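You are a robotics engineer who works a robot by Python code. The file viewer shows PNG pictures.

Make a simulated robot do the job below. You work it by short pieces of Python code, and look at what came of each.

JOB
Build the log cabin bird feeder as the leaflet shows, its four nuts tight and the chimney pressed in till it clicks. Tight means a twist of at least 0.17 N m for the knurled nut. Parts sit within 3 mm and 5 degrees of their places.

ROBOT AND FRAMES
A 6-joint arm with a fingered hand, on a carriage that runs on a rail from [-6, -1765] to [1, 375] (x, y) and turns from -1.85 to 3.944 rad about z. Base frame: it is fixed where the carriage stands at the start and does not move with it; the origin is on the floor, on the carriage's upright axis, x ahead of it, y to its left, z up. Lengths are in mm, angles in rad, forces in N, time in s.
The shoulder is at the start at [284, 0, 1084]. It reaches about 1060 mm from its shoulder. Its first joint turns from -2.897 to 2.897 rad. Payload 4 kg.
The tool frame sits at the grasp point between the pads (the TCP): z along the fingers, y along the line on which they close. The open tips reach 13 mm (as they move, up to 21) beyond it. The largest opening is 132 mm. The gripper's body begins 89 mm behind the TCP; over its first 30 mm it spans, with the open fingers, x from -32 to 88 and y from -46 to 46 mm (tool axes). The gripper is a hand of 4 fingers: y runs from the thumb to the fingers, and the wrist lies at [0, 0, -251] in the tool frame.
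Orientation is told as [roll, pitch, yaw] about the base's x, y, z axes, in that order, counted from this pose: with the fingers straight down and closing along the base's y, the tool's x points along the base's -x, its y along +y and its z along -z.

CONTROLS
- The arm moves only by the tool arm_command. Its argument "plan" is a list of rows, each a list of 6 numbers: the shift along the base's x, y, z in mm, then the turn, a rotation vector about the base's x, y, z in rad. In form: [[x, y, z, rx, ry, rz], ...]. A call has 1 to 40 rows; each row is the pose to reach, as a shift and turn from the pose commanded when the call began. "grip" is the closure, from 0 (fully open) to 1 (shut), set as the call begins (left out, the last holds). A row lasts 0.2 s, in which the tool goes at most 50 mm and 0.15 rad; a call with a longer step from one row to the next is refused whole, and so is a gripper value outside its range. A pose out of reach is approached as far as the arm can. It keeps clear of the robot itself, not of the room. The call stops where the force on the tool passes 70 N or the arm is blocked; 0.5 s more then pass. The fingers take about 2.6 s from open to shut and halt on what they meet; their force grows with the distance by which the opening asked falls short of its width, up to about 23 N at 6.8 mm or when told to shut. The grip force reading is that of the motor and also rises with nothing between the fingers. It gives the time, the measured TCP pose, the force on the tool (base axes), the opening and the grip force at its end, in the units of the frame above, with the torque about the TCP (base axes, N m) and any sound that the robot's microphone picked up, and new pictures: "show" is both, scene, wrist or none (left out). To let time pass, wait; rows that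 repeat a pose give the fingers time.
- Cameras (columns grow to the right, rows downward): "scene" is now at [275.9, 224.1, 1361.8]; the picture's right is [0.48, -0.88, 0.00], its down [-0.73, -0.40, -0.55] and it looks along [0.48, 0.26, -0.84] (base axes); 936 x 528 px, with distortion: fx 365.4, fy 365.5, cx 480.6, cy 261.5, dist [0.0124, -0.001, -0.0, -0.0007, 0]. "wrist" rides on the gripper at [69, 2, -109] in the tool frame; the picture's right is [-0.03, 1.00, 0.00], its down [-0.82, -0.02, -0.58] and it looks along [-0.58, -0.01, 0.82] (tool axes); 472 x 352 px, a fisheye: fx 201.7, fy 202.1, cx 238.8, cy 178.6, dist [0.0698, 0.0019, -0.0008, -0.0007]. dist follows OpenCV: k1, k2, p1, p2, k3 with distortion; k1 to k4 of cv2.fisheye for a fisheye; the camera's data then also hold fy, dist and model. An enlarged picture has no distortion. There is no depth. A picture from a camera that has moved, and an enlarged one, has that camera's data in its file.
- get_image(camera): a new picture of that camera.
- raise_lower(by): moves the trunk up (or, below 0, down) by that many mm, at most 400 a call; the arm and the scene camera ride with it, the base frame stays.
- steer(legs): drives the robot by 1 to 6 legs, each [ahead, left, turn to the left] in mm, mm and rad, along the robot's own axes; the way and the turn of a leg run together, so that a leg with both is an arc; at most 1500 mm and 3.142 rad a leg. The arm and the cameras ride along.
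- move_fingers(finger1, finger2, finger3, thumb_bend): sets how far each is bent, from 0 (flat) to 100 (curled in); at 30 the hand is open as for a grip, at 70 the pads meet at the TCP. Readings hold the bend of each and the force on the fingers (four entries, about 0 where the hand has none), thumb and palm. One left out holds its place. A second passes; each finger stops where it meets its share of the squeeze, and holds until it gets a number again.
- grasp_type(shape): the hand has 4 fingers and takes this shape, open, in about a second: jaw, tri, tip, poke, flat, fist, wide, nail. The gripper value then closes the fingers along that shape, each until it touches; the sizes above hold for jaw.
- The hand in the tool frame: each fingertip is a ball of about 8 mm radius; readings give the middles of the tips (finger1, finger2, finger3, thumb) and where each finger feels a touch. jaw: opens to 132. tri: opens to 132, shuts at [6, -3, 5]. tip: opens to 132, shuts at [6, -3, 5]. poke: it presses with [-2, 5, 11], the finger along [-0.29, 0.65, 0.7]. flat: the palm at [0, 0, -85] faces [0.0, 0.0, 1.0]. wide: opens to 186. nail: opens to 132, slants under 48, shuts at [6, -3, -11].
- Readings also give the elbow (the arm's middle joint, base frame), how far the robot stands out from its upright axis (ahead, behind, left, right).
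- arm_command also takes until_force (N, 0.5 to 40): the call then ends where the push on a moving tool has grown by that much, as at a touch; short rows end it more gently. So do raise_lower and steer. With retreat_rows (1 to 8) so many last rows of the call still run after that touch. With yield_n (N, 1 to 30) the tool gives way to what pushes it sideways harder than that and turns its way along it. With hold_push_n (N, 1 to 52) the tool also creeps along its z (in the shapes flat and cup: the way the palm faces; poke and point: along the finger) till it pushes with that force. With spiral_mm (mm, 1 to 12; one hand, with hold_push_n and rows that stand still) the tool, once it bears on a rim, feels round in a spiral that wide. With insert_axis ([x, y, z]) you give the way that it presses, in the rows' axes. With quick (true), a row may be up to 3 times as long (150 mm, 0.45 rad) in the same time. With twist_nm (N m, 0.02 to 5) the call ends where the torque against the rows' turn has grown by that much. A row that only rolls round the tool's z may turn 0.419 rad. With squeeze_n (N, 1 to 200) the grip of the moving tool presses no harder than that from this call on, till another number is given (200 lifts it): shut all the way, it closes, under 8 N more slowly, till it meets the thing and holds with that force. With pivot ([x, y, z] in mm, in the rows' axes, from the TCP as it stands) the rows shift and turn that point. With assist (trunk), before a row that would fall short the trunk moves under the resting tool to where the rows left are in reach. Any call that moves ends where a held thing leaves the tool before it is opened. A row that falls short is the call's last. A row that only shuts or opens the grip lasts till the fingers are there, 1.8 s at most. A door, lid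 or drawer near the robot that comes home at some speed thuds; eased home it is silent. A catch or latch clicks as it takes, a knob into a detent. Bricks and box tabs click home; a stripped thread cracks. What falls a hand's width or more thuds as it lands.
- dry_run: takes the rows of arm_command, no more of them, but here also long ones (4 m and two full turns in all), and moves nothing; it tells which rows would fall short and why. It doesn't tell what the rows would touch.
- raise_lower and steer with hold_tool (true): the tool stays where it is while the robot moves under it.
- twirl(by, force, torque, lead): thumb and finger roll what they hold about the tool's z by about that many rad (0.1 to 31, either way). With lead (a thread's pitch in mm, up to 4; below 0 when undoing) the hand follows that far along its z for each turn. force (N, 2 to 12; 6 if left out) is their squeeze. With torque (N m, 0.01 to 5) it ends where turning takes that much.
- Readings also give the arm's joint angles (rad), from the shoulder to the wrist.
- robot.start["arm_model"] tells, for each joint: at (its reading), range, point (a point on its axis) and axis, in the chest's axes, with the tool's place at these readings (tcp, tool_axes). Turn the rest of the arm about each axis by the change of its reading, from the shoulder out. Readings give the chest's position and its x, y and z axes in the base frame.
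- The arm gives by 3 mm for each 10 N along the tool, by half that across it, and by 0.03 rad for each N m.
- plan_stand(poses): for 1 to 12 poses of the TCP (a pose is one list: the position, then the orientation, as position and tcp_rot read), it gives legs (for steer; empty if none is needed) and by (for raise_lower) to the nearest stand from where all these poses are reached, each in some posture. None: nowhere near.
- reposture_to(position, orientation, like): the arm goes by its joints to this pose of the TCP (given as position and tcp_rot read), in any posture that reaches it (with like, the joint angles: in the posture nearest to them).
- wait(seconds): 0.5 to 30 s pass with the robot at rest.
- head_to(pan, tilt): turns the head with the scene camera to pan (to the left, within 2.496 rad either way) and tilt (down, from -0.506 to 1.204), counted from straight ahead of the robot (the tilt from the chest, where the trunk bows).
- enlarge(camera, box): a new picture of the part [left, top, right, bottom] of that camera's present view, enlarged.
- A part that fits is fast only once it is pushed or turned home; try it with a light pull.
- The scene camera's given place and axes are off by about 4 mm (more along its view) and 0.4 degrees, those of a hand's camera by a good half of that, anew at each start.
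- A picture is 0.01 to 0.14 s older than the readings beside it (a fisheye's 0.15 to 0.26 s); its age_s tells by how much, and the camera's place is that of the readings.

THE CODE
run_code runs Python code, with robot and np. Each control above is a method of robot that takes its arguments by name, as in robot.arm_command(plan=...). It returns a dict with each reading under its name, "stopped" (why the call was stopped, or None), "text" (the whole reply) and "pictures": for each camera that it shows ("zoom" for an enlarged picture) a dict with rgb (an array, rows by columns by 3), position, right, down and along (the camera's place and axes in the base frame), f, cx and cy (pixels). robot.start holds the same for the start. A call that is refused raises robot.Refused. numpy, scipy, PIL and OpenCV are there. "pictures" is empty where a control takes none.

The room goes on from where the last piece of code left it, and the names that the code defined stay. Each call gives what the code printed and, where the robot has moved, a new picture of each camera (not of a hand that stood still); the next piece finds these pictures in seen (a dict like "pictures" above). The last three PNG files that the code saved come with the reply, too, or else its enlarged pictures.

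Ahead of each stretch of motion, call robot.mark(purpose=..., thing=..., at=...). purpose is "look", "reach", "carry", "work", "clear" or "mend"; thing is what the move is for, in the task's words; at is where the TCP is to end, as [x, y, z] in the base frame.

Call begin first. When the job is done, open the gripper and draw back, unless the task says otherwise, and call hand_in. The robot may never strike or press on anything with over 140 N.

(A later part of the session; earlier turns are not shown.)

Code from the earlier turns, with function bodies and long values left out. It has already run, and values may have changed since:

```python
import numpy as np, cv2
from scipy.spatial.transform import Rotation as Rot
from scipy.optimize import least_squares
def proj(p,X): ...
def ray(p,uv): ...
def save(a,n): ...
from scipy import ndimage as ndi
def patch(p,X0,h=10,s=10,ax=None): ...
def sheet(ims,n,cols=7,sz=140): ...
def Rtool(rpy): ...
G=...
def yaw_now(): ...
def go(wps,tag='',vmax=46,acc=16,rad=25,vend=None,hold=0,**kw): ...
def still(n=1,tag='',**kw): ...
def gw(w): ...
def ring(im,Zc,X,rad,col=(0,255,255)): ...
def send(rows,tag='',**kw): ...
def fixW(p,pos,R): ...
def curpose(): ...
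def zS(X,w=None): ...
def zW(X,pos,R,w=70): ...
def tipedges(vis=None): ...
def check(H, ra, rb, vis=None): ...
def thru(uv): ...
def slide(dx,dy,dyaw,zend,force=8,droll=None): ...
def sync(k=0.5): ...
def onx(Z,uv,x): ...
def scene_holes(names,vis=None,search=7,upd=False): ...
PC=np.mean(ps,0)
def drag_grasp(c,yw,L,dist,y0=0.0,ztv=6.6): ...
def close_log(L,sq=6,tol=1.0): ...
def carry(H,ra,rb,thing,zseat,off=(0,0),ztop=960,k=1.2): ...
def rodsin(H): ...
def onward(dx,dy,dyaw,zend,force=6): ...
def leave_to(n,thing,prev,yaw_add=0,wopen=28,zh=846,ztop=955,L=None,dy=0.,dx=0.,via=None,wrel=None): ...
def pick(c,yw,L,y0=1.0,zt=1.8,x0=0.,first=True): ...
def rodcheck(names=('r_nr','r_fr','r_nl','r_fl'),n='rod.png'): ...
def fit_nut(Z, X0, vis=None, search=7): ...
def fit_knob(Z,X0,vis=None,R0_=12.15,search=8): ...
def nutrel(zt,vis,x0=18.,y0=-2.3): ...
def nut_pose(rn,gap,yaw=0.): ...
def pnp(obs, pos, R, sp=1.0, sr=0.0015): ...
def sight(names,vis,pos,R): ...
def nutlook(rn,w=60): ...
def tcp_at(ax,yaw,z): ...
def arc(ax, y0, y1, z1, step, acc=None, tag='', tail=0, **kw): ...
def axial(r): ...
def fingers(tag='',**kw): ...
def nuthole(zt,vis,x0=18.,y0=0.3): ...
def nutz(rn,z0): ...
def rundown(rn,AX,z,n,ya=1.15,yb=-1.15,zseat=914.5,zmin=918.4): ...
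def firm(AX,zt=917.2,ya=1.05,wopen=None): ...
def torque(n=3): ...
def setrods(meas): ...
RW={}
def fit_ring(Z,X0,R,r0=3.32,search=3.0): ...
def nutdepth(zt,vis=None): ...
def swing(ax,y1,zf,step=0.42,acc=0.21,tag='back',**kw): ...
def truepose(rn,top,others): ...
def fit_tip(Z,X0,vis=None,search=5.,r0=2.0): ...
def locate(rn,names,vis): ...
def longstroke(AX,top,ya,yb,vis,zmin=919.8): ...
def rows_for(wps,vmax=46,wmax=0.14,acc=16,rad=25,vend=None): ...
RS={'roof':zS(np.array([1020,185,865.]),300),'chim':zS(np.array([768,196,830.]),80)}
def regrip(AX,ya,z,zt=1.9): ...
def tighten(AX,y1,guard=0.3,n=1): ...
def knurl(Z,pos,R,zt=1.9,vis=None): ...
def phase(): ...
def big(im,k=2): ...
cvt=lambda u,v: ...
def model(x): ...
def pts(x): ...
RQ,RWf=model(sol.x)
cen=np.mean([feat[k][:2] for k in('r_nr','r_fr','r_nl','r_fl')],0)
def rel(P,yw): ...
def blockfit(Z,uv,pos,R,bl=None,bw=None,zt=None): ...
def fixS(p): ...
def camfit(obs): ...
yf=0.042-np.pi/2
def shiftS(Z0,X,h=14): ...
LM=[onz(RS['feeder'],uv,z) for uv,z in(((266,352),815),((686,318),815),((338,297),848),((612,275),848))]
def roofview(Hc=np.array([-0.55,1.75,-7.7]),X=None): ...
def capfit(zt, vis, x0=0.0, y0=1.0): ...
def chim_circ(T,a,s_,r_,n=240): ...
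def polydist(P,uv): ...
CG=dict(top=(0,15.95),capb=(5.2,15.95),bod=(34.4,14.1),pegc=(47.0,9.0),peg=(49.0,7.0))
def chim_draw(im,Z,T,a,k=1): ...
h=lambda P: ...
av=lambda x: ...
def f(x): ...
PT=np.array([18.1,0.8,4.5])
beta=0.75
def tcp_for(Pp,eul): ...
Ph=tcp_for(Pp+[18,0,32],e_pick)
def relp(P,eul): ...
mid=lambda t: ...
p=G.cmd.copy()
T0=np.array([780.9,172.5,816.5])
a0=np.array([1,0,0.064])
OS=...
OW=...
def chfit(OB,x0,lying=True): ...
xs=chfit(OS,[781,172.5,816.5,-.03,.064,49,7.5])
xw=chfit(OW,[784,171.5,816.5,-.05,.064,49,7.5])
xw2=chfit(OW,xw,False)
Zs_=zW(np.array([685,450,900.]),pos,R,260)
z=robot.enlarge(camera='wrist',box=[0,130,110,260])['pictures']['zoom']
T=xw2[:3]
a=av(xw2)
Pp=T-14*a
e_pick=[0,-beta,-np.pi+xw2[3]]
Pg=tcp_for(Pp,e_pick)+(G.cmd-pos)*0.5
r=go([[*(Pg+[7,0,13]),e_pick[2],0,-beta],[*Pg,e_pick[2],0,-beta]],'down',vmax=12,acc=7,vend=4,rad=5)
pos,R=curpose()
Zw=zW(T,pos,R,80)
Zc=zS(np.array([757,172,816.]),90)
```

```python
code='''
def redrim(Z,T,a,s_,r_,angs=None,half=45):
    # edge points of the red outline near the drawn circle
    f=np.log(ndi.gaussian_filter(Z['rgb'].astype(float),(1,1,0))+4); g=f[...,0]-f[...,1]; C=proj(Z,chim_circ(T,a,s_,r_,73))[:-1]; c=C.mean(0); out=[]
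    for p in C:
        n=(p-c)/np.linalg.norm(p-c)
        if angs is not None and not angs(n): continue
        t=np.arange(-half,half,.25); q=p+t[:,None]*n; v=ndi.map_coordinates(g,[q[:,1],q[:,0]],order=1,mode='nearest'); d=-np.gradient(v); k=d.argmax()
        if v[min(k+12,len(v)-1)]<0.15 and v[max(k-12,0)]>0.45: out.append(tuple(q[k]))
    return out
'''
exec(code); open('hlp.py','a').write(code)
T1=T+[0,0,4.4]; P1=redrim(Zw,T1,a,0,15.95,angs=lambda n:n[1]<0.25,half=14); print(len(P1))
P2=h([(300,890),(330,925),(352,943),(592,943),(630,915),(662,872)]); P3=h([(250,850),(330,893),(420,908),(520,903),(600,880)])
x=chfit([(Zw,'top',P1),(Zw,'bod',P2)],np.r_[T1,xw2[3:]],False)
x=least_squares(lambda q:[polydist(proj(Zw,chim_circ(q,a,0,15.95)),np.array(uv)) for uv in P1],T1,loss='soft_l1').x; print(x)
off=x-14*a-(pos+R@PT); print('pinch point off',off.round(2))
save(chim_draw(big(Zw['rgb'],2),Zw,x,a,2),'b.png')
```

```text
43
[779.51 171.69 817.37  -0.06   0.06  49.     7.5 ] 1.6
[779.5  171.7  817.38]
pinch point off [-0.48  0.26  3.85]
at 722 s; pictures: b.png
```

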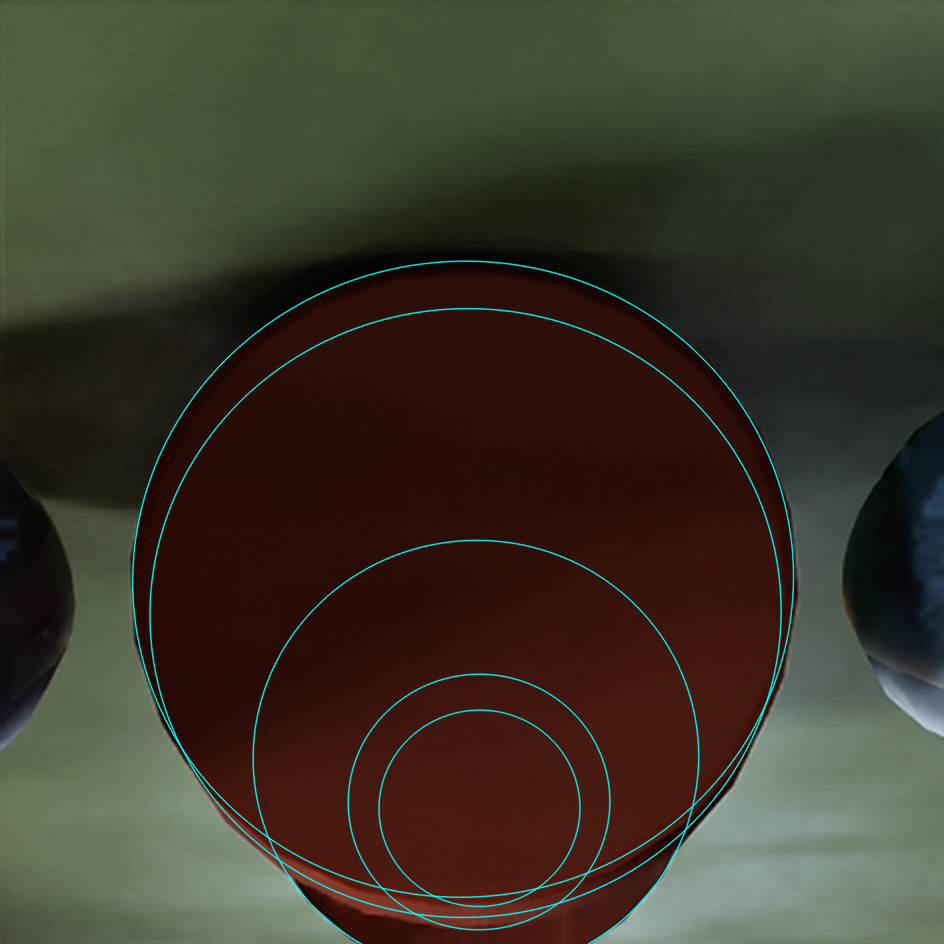

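```python
r=send([[-0.2,0.1,2.0,0,0,0],[-0.4,0.2,3.7,0,0,0]],'centre')
def capnow(T,a,angs=lambda n:n[1]<0.25,half=22,w=80):
    pos,R=curpose(); Z=zW(T,pos,R,w)
    for it in range(2):
        P1=redrim(Z,T,a,0,15.95,angs=angs,half=half if it==0 else 6)
        s_=least_squares(lambda q:[polydist(proj(Z,chim_circ(q,a,0,15.95)),np.array(uv)) for uv in P1],T,loss='cauchy'); T=s_.x
    print('n',len(P1),'res',np.median(s_.fun).round(2),'cap',T.round(2),'pinch point off',(T-14*a-(pos+R@PT)).round(2)); return T,Z
T2,Zw=capnow(x,a); save(chim_draw(big(Zw['rgb'],2),Zw,T2,a,2),'b.png')
```

```text
centre t 722.6 pos [754.0, 174.7, 831.7] err [-2.3  1.  -0.3] rot [-0.002, -0.748, 3.089] F [0.0, 0.6, -0.6] M [0.02, 0.0, 0.0] w 41.3 gf 0.1 
n 43 res 0.36 cap [777.98 171.95 817.82] pinch point off [-0.12 -0.7   0.87]
at 723 s; pictures: scene, wrist, b.png
```

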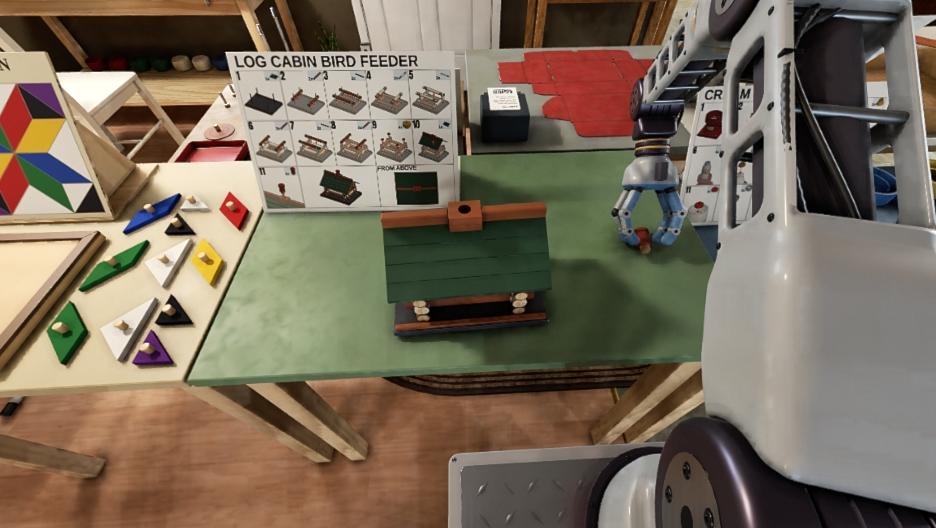

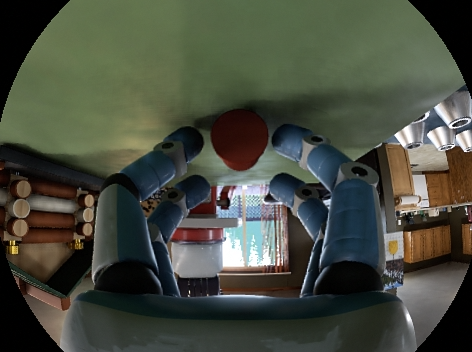

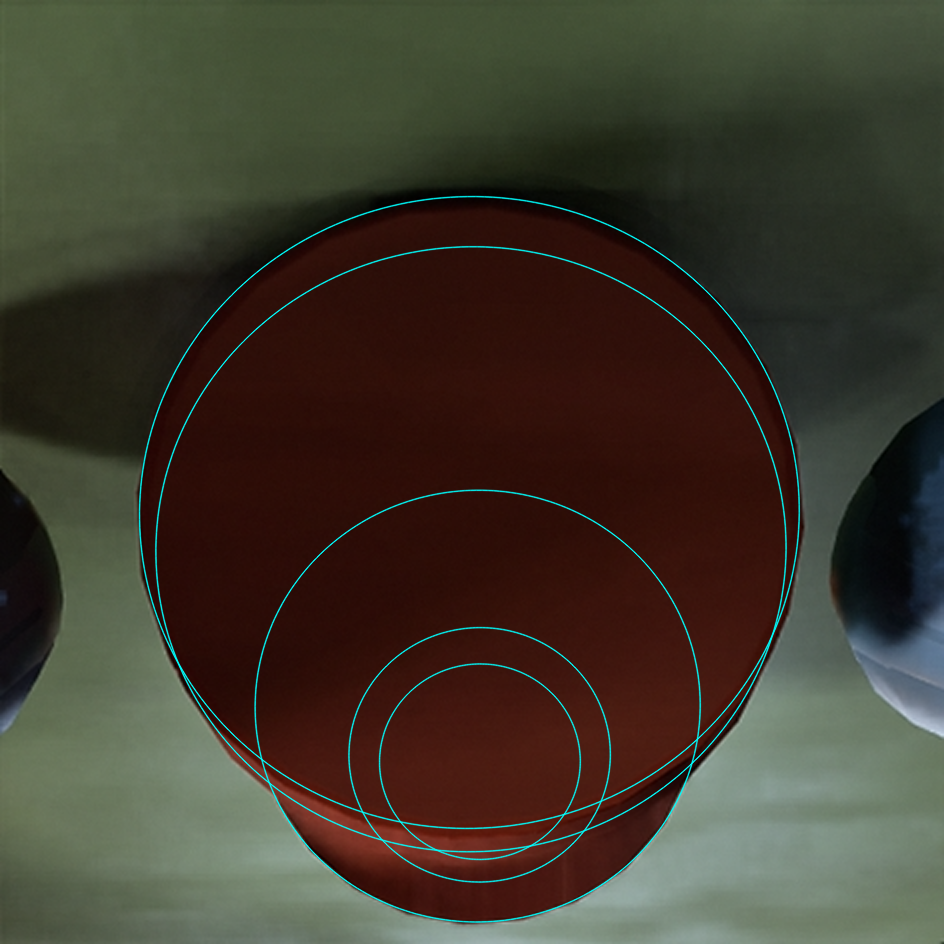

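```python
r=send([[0,-0.3,0.6,0,0,0]],'grip',grip=1.0,squeeze_n=14)
for i in range(2):
    if min(r['finger forces'][0],r['finger forces'][4])<8: r=still(2,'grip')
print(r['finger forces'],r.get('touch'),r['fingertips'])
T3,Zw=capnow(T2,a); save(chim_draw(big(Zw['rgb'],2),Zw,T3,a,2),'b.png')
Zc=zS(np.array([757,172,816.]),90); save(chim_draw(Zc['rgb'].copy(),Zc,xs[:3],av(xs)),'c.png')
```

```text
grip t 723.9 pos [758.1, 173.5, 832.9] err [1.8 0.1 0.3] rot [0.0, -0.75, 3.091] F [0.0, 0.8, 0.6] M [0.0, 0.0, 0.0] w 17.2 gf 0.0 
grip t 724.8 pos [758.0, 173.4, 832.7] err [1.7 0.  0.1] rot [0.0, -0.75, 3.09] F [0.07, 0.23, 0.23] M [-0.01, 0.0, -0.01] w 13.5 gf 14.0 
[11.8, 0.0, 0.1, 0.1, 11.6, 0.0] [[17.5, 14.8, 5.1], None, None, [19.1, -10.6, 4.8]] [[17.6, 21.3, 5.4], [-18.1, 4.9, 3.7], [-17.6, -6.2, 4.1], [19.1, -16.2, 4.7]]
n 43 res 0.64 cap [783.76 169.75 818.07] pinch point off [ 1.68 -1.6   0.14]
at 725 s; pictures: scene, wrist, b.png, c.png
```

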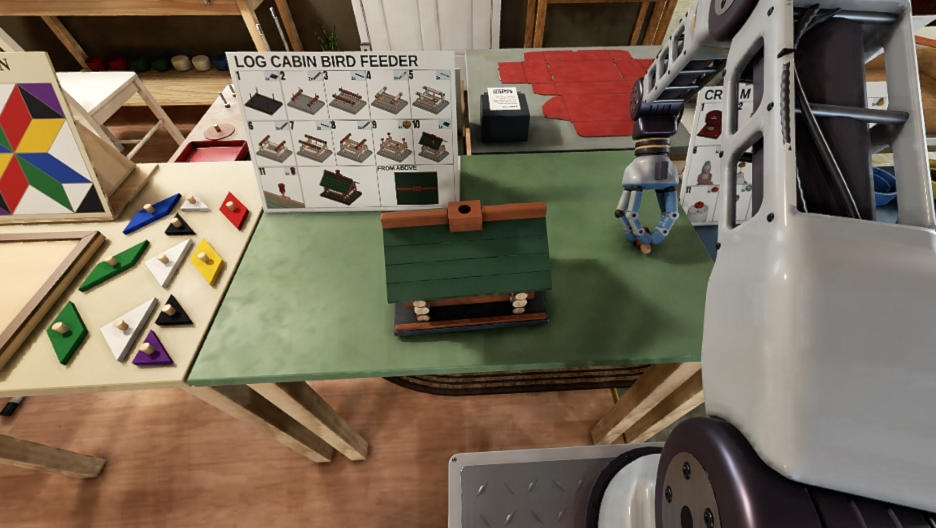

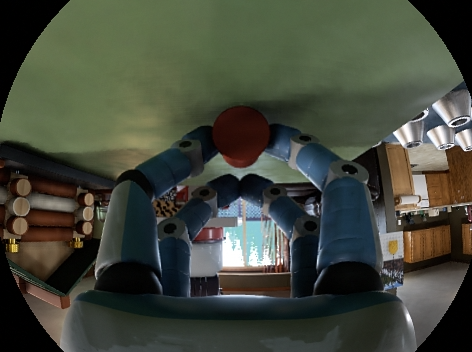

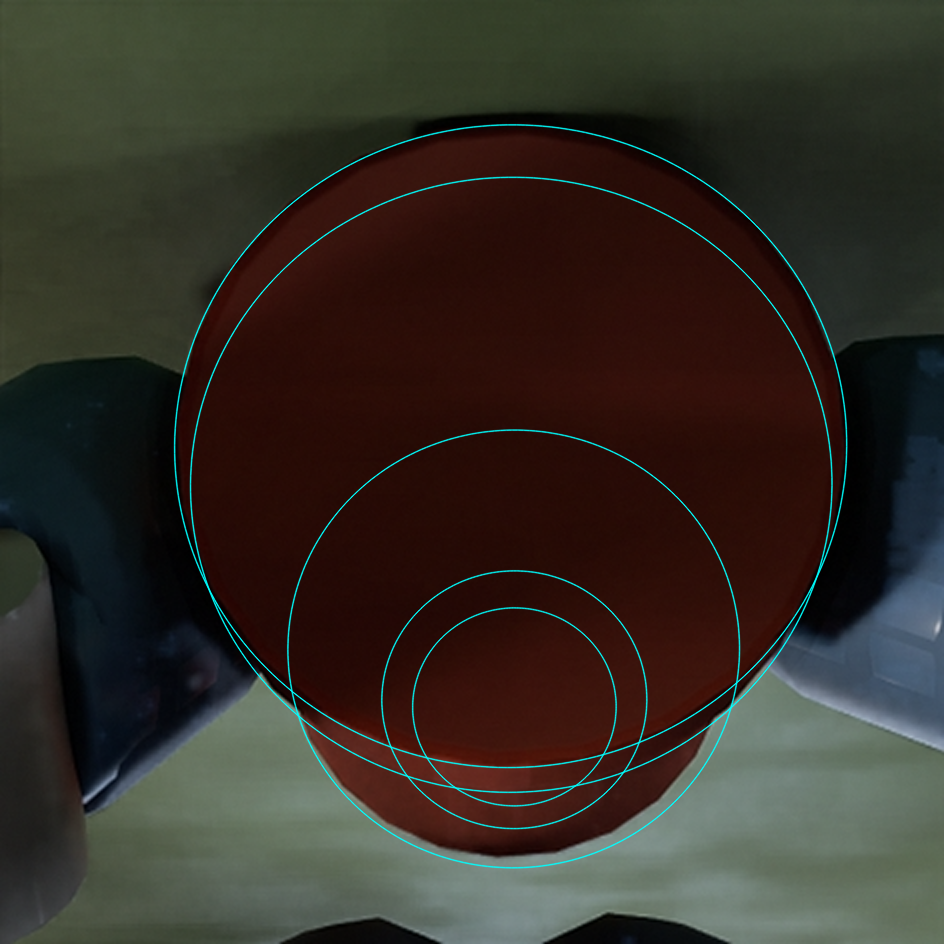

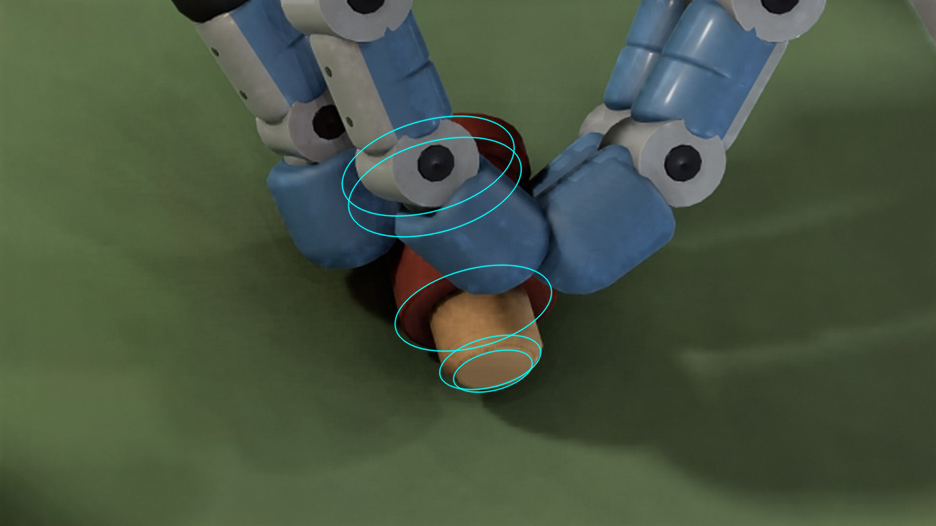

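```python
pos,R=curpose()
P1=redrim(Zw,T3,a,0,15.95,angs=lambda n:n[1]<0.25,half=6); P2=h([(315,735),(345,785),(400,828),(450,848),(505,857),(560,850),(615,828),(665,795),(705,735)])
x=chfit([(Zw,'top',P1),(Zw,'bod',P2)],np.r_[T3,xw2[3:]],False); Tt=R.T@(x[:3]-pos); at=R.T@av(x); print('in tool',Tt,at)
code='''
def path(wps,Rend,axis=None,t0=0.,t1=1.,n=24,rad=60):
    # eased path through rounded way points, with one steady turn between the shares t0 and t1
    P=[G.cmd]+[np.array(w,float) for w in wps]; pts=[P[0]]
    for i in range(1,len(P)-1):
        a,b,c=P[i-1:i+2]; ra,rc=rad[i-1]; p0=b+(a-b)*min(ra/np.linalg.norm(a-b),.9); p2=b+(c-b)*min(rc/np.linalg.norm(c-b),.9)
        pts+=[(1-t)**2*p0+2*t*(1-t)*b+t*t*p2 for t in np.linspace(0,1,14)]
    pts=np.array(pts+[P[-1]]); s=np.r_[0,np.cumsum(np.linalg.norm(np.diff(pts,axis=0),axis=1))]
    u=np.arange(1,n+1)/n; e=u*u*(3-2*u); Q=np.stack([np.interp(e*s[-1],s,pts[:,j]) for j in range(3)],1)
    rv=(Rend*G.R.inv()).as_rotvec(); an=np.linalg.norm(rv)
    if axis is not None and rv@axis<0: rv=-rv/an*(2*np.pi-an)
    k=np.arange(n); k0,k1=int(t0*n),int(round(t1*n)); v=np.clip(np.minimum(k-k0+1,k1-k),0,3); w=np.cumsum(v)/v.sum()
    return [[*(q-G.cmd),*(rv*t)] for q,t in zip(Q,w)]
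def upright(Rnom,at):
    Rm=Rtool(list(Rnom.as_euler('xyz'))); v=Rm@at; ax=np.cross(v,[0,0,1.]); return Rot.from_rotvec(ax/np.linalg.norm(ax)*np.arccos(v[2]))*Rnom
'''
exec(code); open('hlp.py','a').write(code)
Rf=upright(Rot.from_euler('xyz',[0,0.757,0.0]),at); ef=list(Rf.as_euler('xyz')); HOLE=np.array([685.1,524.35,988.0])
Ph=HOLE+[0,0,49+9]-Rtool(ef)@Tt; print(ef,Ph)
rows=path([[G.cmd[0],G.cmd[1]+10,1075],[Ph[0],Ph[1],1075],Ph],Rf,axis=-R[:,2],t0=.12,t1=.93,n=31,rad=[(150,150),(110,40)])
A=np.array(rows); print(np.linalg.norm(np.diff(A[:,:3],axis=0),axis=1).max(),np.linalg.norm(np.diff(A[:,3:],axis=0),axis=1).max()); print((A[::3,:3]+G.cmd).round(0).tolist())
print(robot.dry_run(plan=[[float(v) for v in q] for q in rows])['text'])
```

```text
[783.6  169.76 818.18  -0.06   0.09  49.     7.5 ] 2.7
in tool [28.74  2.32 -6.93] [ 0.67  0.01 -0.75]
[np.float64(0.009476319500935894), np.float64(0.7287971793815156), np.float64(0.0064106884289494735)] [ 701.92  522.21 1021.67]
27.150441971445826 0.13269110344093182
[[756.0, 173.0, 834.0], [756.0, 174.0, 858.0], [756.0, 176.0, 906.0], [756.0, 183.0, 970.0], [751.0, 218.0, 1036.0], [739.0, 288.0, 1071.0], [727.0, 367.0, 1075.0], [715.0, 439.0, 1074.0], [706.0, 497.0, 1064.0], [702.0, 522.0, 1036.0], [702.0, 522.0, 1022.0]]
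every row is in reach
fingertips at the last pose, as now bent (base frame): [[685.0, 543.0, 1030.0], [713.0, 527.0, 1007.0], [713.0, 517.0, 1007.0], [684.0, 506.0, 1030.0]]
at 725 s; pictures: scene, wrist
```

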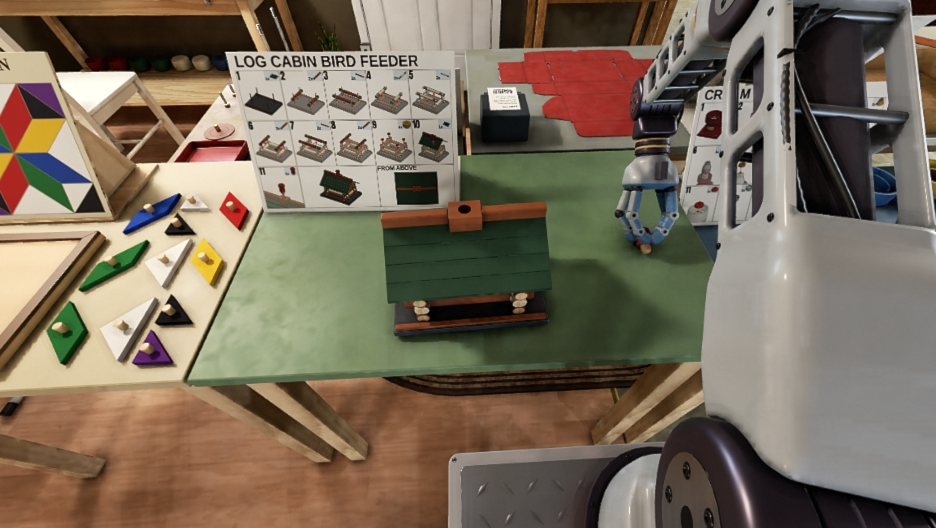

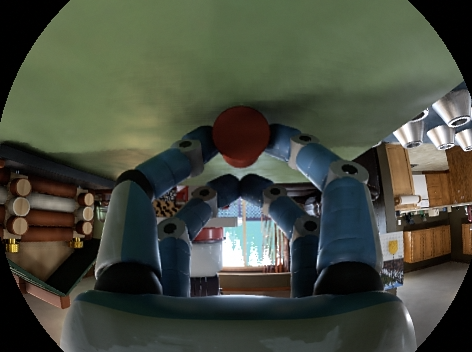

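```python
robot.mark(purpose='carry',thing='chimney',at=[float(Ph[0]),float(Ph[1]),float(Ph[2]-23)])
r=send(rows+[rows[-1]],'carry'); G.yaw=yaw_now(); print(r['finger forces'],r.get('touch'),r['joint angles'],r['chest position'])
pos,R=curpose(); T=pos+R@Tt; a=R@at
Zw=zW(T-20*a,pos,R,110); Zc=zS(HOLE+[0,0,26],110)
im=chim_draw(Zc['rgb'].copy(),Zc,T,a); ring(im,Zc,HOLE,9.5); save(im,'a.png')
im=chim_draw(big(Zw['rgb'],2),Zw,T,a,2); save(im,'b.png')
```

```text
carry t 731.4 pos [702.3, 520.9, 1022.5] err [ 0.4 -1.3  0.8] rot [0.004, 0.731, 0.004] F [0.6, 0.7, 0.1] M [0.03, -0.04, -0.02] w 13.3 gf 13.8 
[12.4, 0.1, 0.0, 0.0, 12.4, 0.0] [[17.3, 15.4, 5.7], None, None, [18.8, -11.0, 4.7]] [-0.311, 0.642, 0.0, 1.559, 0.208, 1.644, -1.323] [285.6, 335.5, 1082.0]
at 731 s; pictures: scene, wrist, a.png, b.png
```

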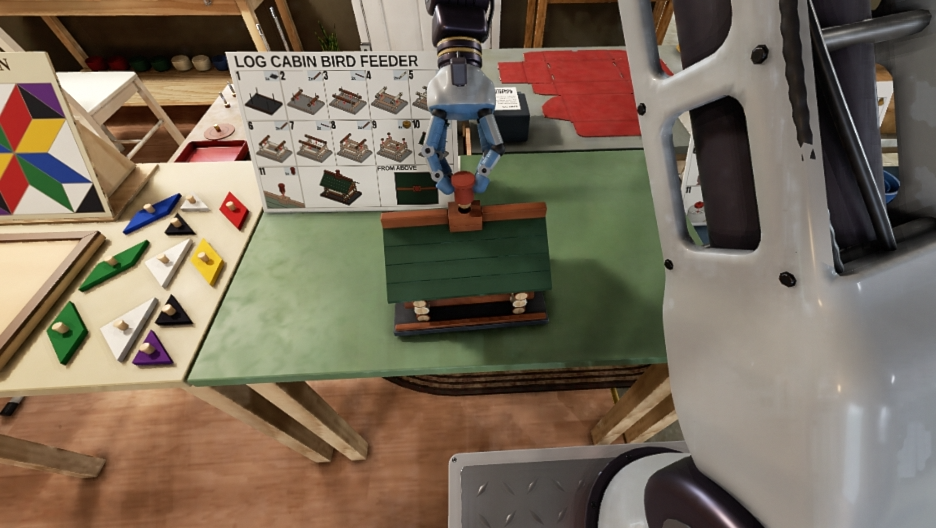

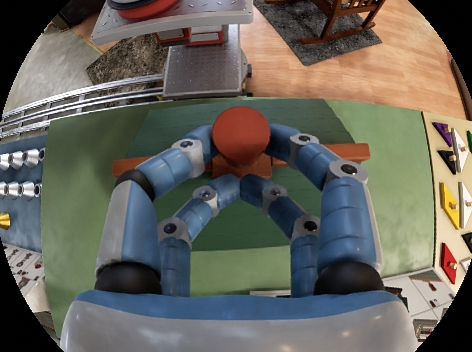

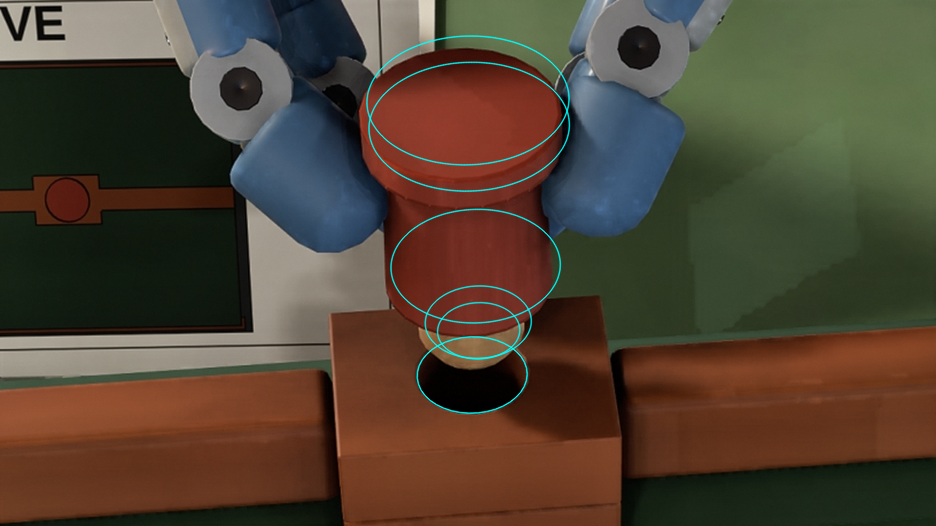

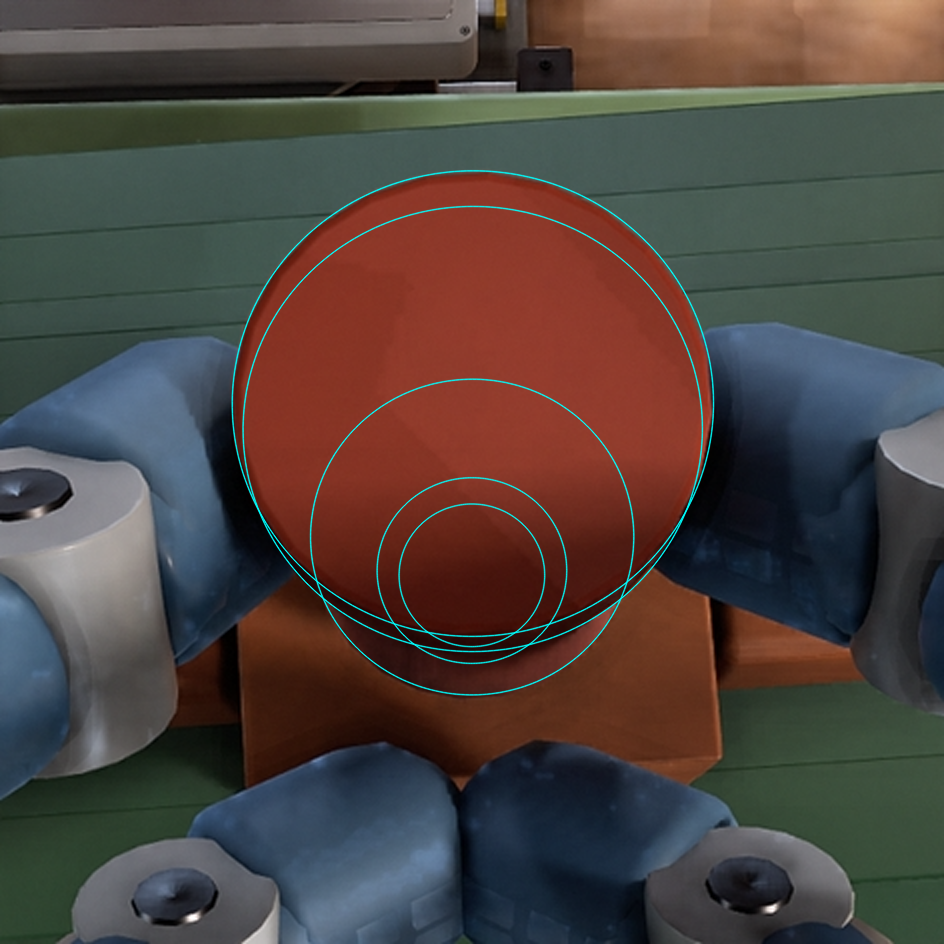

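```python
Rb=Rot.from_euler('z',0.047).as_matrix(); BC=lambda a,b:HOLE+Rb@[a*17.9,b*24.0,0]
print('scene block corners',[proj(Zc,BC(a,b))[0].round(1) for a,b in((1,1),(1,-1),(-1,-1),(-1,1))])
print('wrist block corners',[(proj(Zw,BC(a,b))[0]*2+.5).round(1) for a,b in((1,1),(1,-1))])
OS=[('top',[(359,112),(375,78),(415,55),(465,49),(515,58),(550,83),(563,113),(545,150),(510,170),(460,179),(410,170),(375,145)]),('capb',[(365,160),(390,190),(430,204),(470,207),(515,196),(550,172)]),('bod',[(386,285),(400,310),(430,329),(470,336),(510,329),(540,308)]),('peg',[(440,358),(455,366),(472,369),(495,365),(510,356)])]
CG['peg']=(48.8,7.6)
def solve(OS,Zc,Zw,wc,pos,R):
    rays=[(X,R.T@ray(Zw,uv)) for X,uv in wc]
    def st(x):
        Rn=Rot.from_rotvec(x[3:6]).as_matrix()@R; p=pos+x[:3]; an=Rot.from_rotvec([x[6],x[7],0]).apply(Rn@at); return Rn,p,p+Rn@Tt,an
    def f(x):
        Rn,p,T,an=st(x); o=[]
        for n,P in OS:
            C=proj(Zc,chim_circ(T,an,*CG[n])); o+=[polydist(C,np.array(uv))/1.2 for uv in P]
        oc=p+Rn@PC
        return np.r_[o,np.concatenate([((X-oc)/np.linalg.norm(X-oc)-Rn@d)/0.002 for X,d in rays]),x[:3]/2.5,x[3:6]/.008,x[6:]/.02]
    s_=least_squares(f,np.zeros(8),x_scale=[1,1,1,.01,.01,.01,.01,.01],loss='soft_l1',f_scale=2); Rn,p,T,an=st(s_.x)
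    print('shift',s_.x[:3].round(2),(s_.x[3:]*1000).round(1),'res',np.abs(s_.fun).max().round(1)); print('peg tip off',(T-49*an-HOLE).round(2),'axis',an.round(3)); return T,an
T,an=solve(OS,Zc,Zw,[(BC(1,1),h([(721,757)])[0]),(BC(1,-1),h([(245,787)])[0])],pos,R)
im=chim_draw(Zc['rgb'].copy(),Zc,T,an); save(im,'a.png')
```

```text
scene block corners [array([328.2, 312.8]), array([599.9, 295.1]), array([620.4, 437.6]), array([337.3, 457. ])]
wrist block corners [array([735.4, 752.9]), array([260.6, 783.5])]
shift [-0.93  1.25 -1.75] [  4.8  -8.9   1.4 -10.  -11.1] res 3.3
peg tip off [ 0.16 -0.58  7.98] axis [-0.02  0.01  1.  ]
at 731 s; pictures: a.png
```

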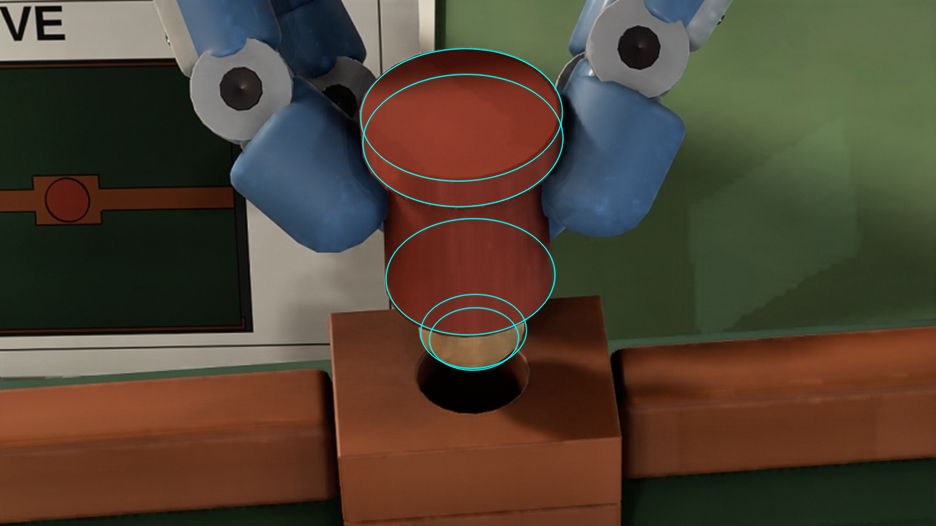

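```python
zs=[-2,-4.5,-6.5,-8,-9.5,-11.5,-14,-16.5,-18.5,-20,-21.5,-23]
r=send([[0.2,0.3,z,0.008,0.015,0] for z in zs],'insert',until_force=7,squeeze_n=23)
print(G.cmd,r['finger forces'],r.get('touch')); print(r['text'][-400:])
pos,R=curpose(); Zc=zS(HOLE+[0,0,20],110); im=chim_draw(Zc['rgb'].copy(),Zc,HOLE+[0,0,34.4],np.array([0,0,1.])); save(im,'a.png')
```

```text
insert t 734.3 pos [703.1, 522.2, 1000.0] err [ 1.  -0.3  1.3] rot [0.013, 0.747, 0.011] F [-1.4, 0.7, 1.4] M [-0.04, -0.01, -0.01] w 12.4 gf 23.2 
    heard snap
[702.12 522.51 998.67] [21.0, 0.1, 0.1, 0.1, 20.3, 0.0] [[18.0, 13.9, 3.1], None, None, [18.6, -12.2, 4.7]]
.215, 1.618, -1.339]
elbow: [570.9, 423.3, 1388.4]
joints allow a turn about the tool's z of: [4.363, -1.571]
trunk travel left (down, up): [-398.0, 230.0]
robot x, y, heading: [2.0, 333.6, -0.002]
stands out: [933.0, 300.0, 271.0, 2330.0]
chest position: [285.5, 335.6, 1082.1]
chest axes: [[1.0, -0.0016, 0.0001], [0.0016, 1.0, 0.0], [-0.0001, 0.0, 1.0]]
head pan, tilt: [-0.051, 0.901]
heard: snap
at 734 s; pictures: scene, wrist, a.png
```

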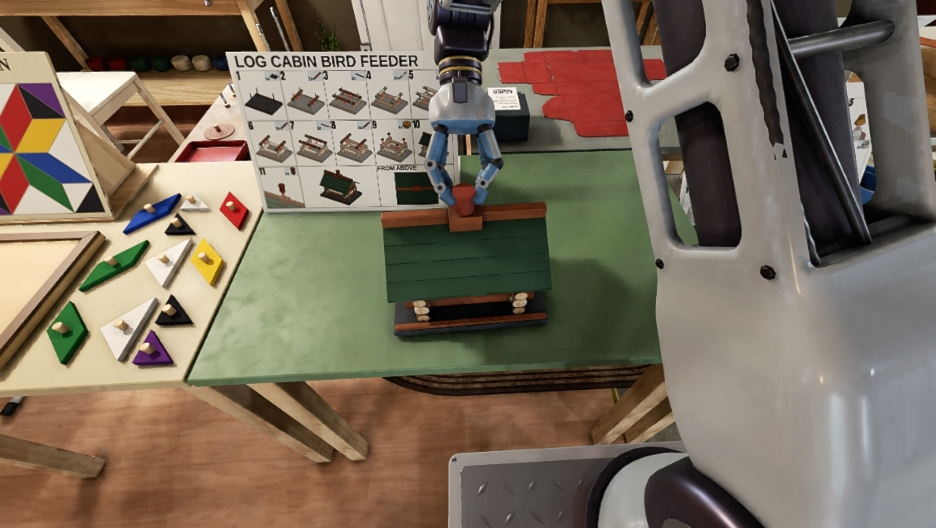

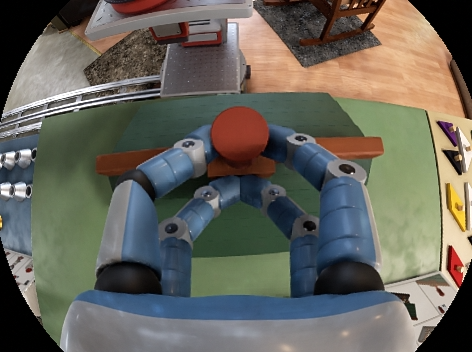

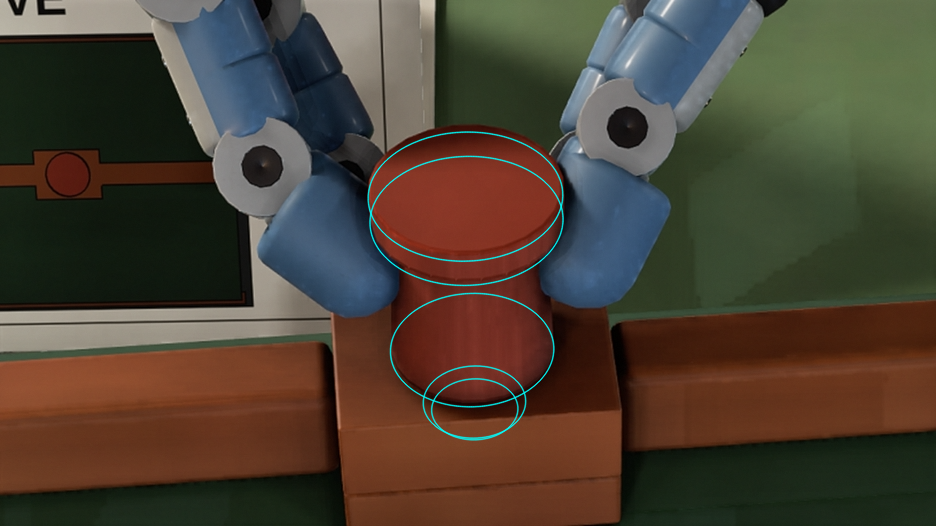

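```python
robot.mark(purpose='work',thing='chimney',at=[float(G.cmd[0]),float(G.cmd[1]),float(G.cmd[2]-2)])
r=send([[0,0,z,0,0,0] for z in (-0.8,-1.6,-2.4,-3.2,-3.2,-3.2)],'press',until_force=14)
print(G.cmd,r['finger forces'],r.get('touch'),r.get('heard'))
pos,R=curpose(); Zc=zS(HOLE+[0,0,20],110); im=chim_draw(Zc['rgb'].copy(),Zc,HOLE+[0,0,34.4],np.array([0,0,1.])); save(im,'a.png'); RS['pressed']=Zc
```

```text
press t 736.0 pos [703.0, 522.2, 999.5] err [ 0.9 -0.3  4. ] rot [0.014, 0.751, 0.009] F [-1.05, 0.02, 8.76] M [-0.06, 0.14, -0.01] w 12.3 gf 23.3 
[702.12 522.51 995.47] [21.6, 0.0, 0.0, 0.0, 21.4, 0.0] [[18.7, 14.3, 3.5], None, None, [18.8, -11.9, 5.0]] None
at 736 s; pictures: scene, wrist, a.png
```

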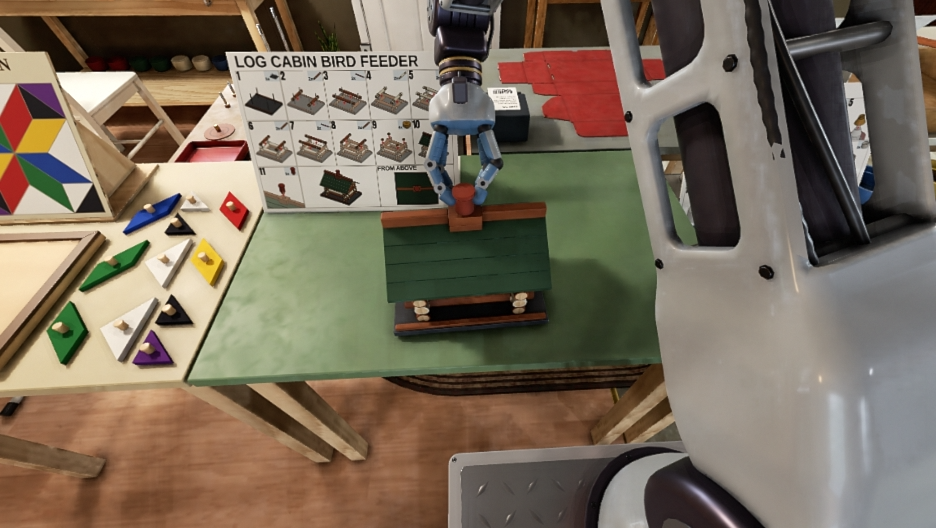

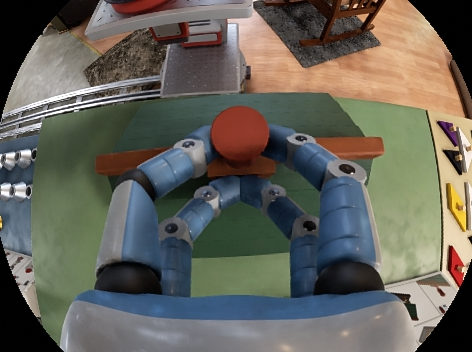

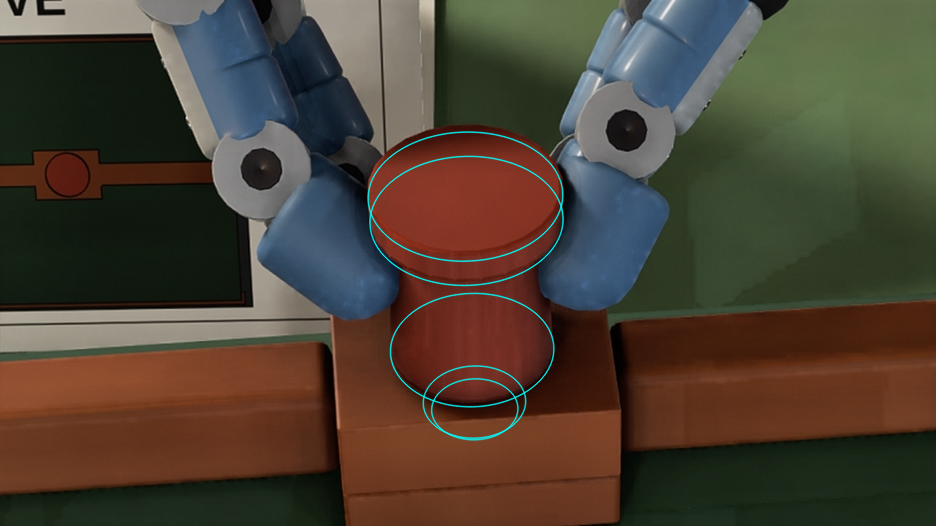

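```python
r=send([[0,0,z,0,0,0] for z in (2,4,5.2,6.2,6.2,6.2,6.2)],'pull')
print(G.cmd,r['finger forces'],r.get('heard'))
Zc=zS(HOLE+[0,0,20],110); A=RS['pressed']['rgb']; B=Zc['rgb']
def sh(box):
    x0,y0,x1,y1=box; a=A[y0:y1,x0:x1].astype(np.float32).mean(2); b=B[y0-20:y1+20,x0-20:x1+20].astype(np.float32).mean(2); m=cv2.matchTemplate(b,a,cv2.TM_CCOEFF_NORMED); i,j=np.unravel_index(m.argmax(),m.shape); return j-20,i-20,round(float(m.max()),2)
print('cap',sh((400,105,530,290)),'block',sh((320,390,640,500)),'leaflet',sh((30,130,130,220)))
save(B,'a.png')
```

```text
pull t 737.9 pos [702.3, 522.0, 1002.8] err [ 0.2 -0.5  1.1] rot [0.013, 0.744, 0.009] F [-0.17, -0.62, -2.96] M [-0.06, -0.06, -0.03] w 12.6 gf 22.8 
[ 702.12  522.51 1001.67] [19.7, 0.0, 0.0, 0.1, 20.4, 0.1] None
cap (np.int64(0), np.int64(-5), 0.98) block (np.int64(0), np.int64(-5), 0.98) leaflet (np.int64(0), np.int64(0), 0.98)
at 738 s; pictures: scene, wrist, a.png
```

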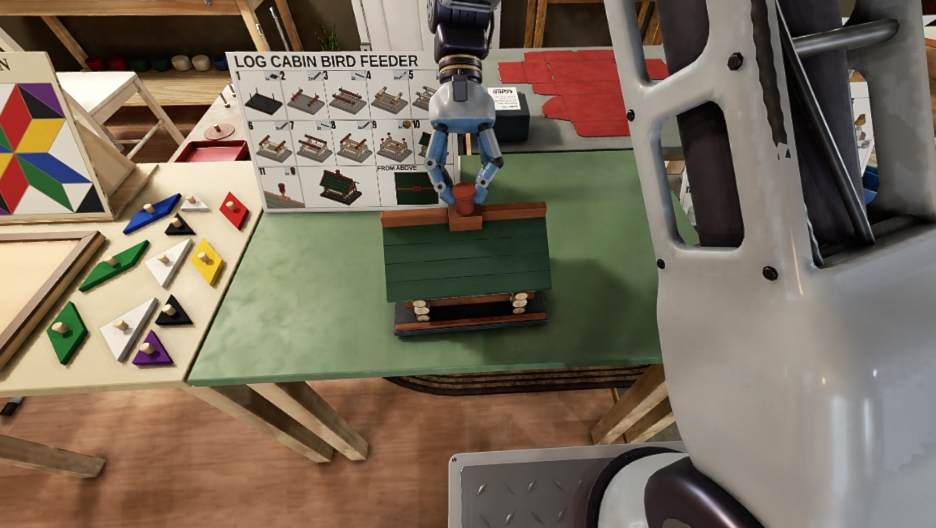

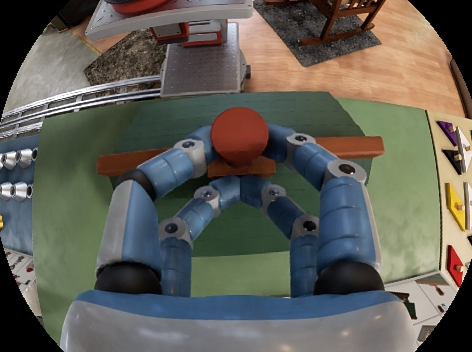

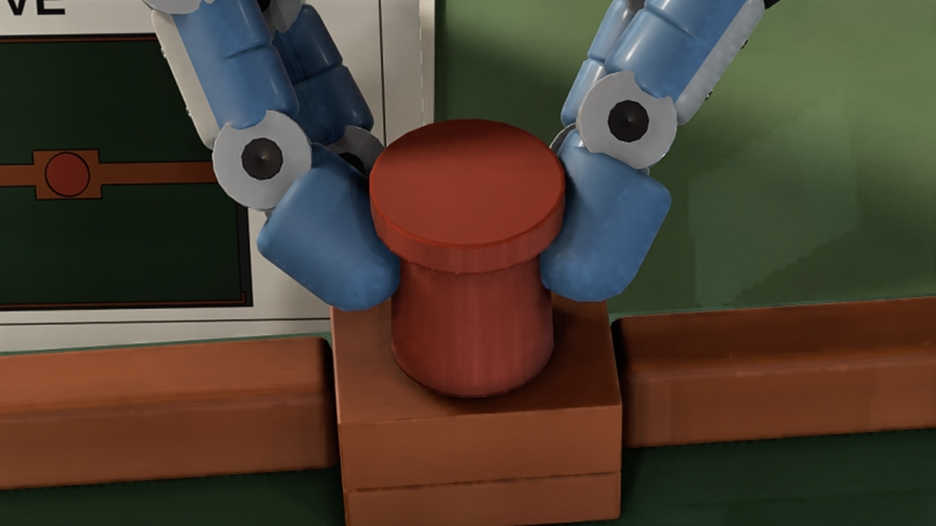

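```python
r=send([[0,0,z,0,0,0] for z in (-1.3,-2.6,-3.5,-3.5,-3.5)],'set down')
assert r['mean force'][2]>-1.2,r['mean force']
p=G.cmd.copy(); Pe=p+[35,-15,130]
robot.mark(purpose='clear',thing='chimney',at=[float(v) for v in Pe])
r=still(1,'open',grip=gw(50)); print(r['finger forces'],r['fingertips'])
```

```text
set down t 739.4 pos [701.6, 522.0, 999.3] err [-0.5 -0.5  1.1] rot [0.013, 0.746, 0.009] F [-0.35, 0.65, 2.8] M [-0.09, 0.03, 0.02] w 12.3 gf 22.7 
open t 741.3 pos [702.3, 522.0, 997.6] err [ 0.2 -0.5 -0.6] rot [0.018, 0.745, 0.01] F [0.11, 0.24, 0.92] M [0.04, -0.01, -0.01] w 51.4 gf 0.0 
[0.0, 0.1, 0.0, 0.1, 0.0, 0.1] [[18.4, 34.9, 5.2], [-18.2, 32.3, 4.8], [-17.5, -34.2, 4.5], [19.1, -34.1, 5.7]]
at 741 s; pictures: scene, wrist
```

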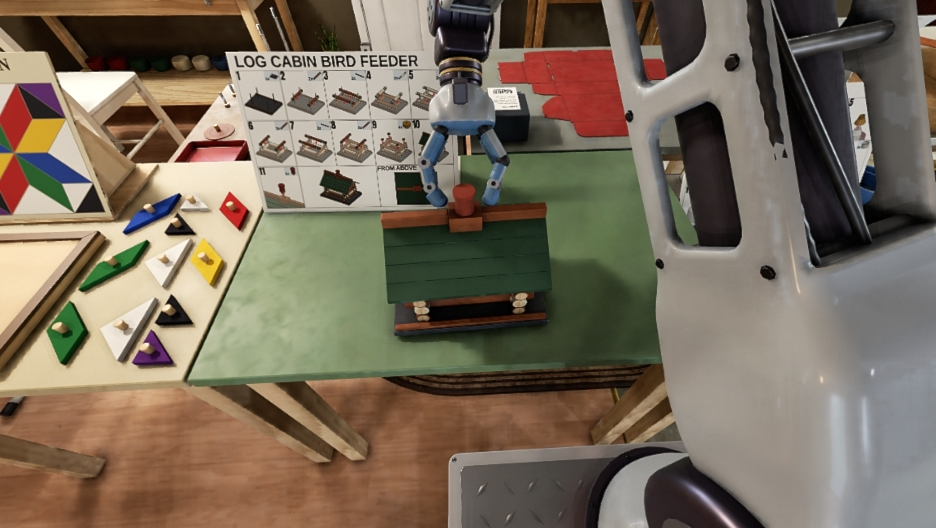

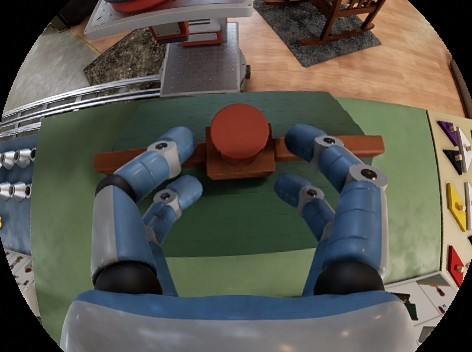

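```python
e=G.R.as_euler('xyz'); G.yaw=e[2]; p=G.cmd.copy()
r=go([[p[0]+22,p[1],p[2]+45,e[2],e[0],e[1]],[p[0]+45,p[1]-40,p[2]+135,e[2],0,0.45]],'clear',acc=12,rad=20,grip=0.0)
Zf=zS(np.r_[cen-[30,0],915],380); save(Zf['rgb'],'a.png')
for X in LM: print(np.round(X,1),shiftS(RS['feeder'],X))
Rz=Rot.from_euler('z',yf).as_matrix(); X0=np.r_[cen,988.0]; vis=[]
for a_ in(-1,1):
    E=X0+Rz@[a_*RQ['el'],-RQ['ew'],RQ['ez']-RQ['bz']]; Z=zS(E,60); im=patch(Z,E,10,16); cv2.circle(im,(160,160),3,(0,255,255),1); vis.append(np.clip(im*1.6,0,255).astype(np.uint8))
for a_ in(-1,1):
    E=X0+Rz@[a_*RQ['rl'],0,RQ['rz']-RQ['bz']]; Z=zS(E,60); im=patch(Z,E,16,10); cv2.circle(im,(160,160),3,(0,255,255),1); cv2.line(im,(160,80),(160,240),(0,255,255),1); vis.append(im)
sheet(vis,'sh.png',4,320)
Zc=zS(HOLE+[0,0,20],110); save(chim_draw(Zc['rgb'].copy(),Zc,HOLE+[0,0,35.2],np.array([0,0,1.])),'b.png')
```

```text
clear t 743.3 pos [747.2, 481.9, 1133.4] err [ 0.1 -0.6  0.2] rot [-0.001, 0.445, 0.011] F [0.2, -0.9, -0.5] M [0.02, -0.08, 0.01] w 132.0 gf 0.0 
[585.4 644.9 815. ] (array([-0.18, -0.13,  0.  ]), np.float32(0.91314465))
[595.5 394.2 815. ] (array([-0.11, -0.18,  0.  ]), np.float32(0.90846366))
[600.8 599.4 848. ] (array([-0.11, -0.2 ,  0.  ]), np.float32(0.951769))
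[607.6 440.5 848. ] (array([-0.23, -0.2 ,  0.  ]), np.float32(0.9559097))
at 743 s; pictures: scene, wrist, a.png, sh.png, b.png
```

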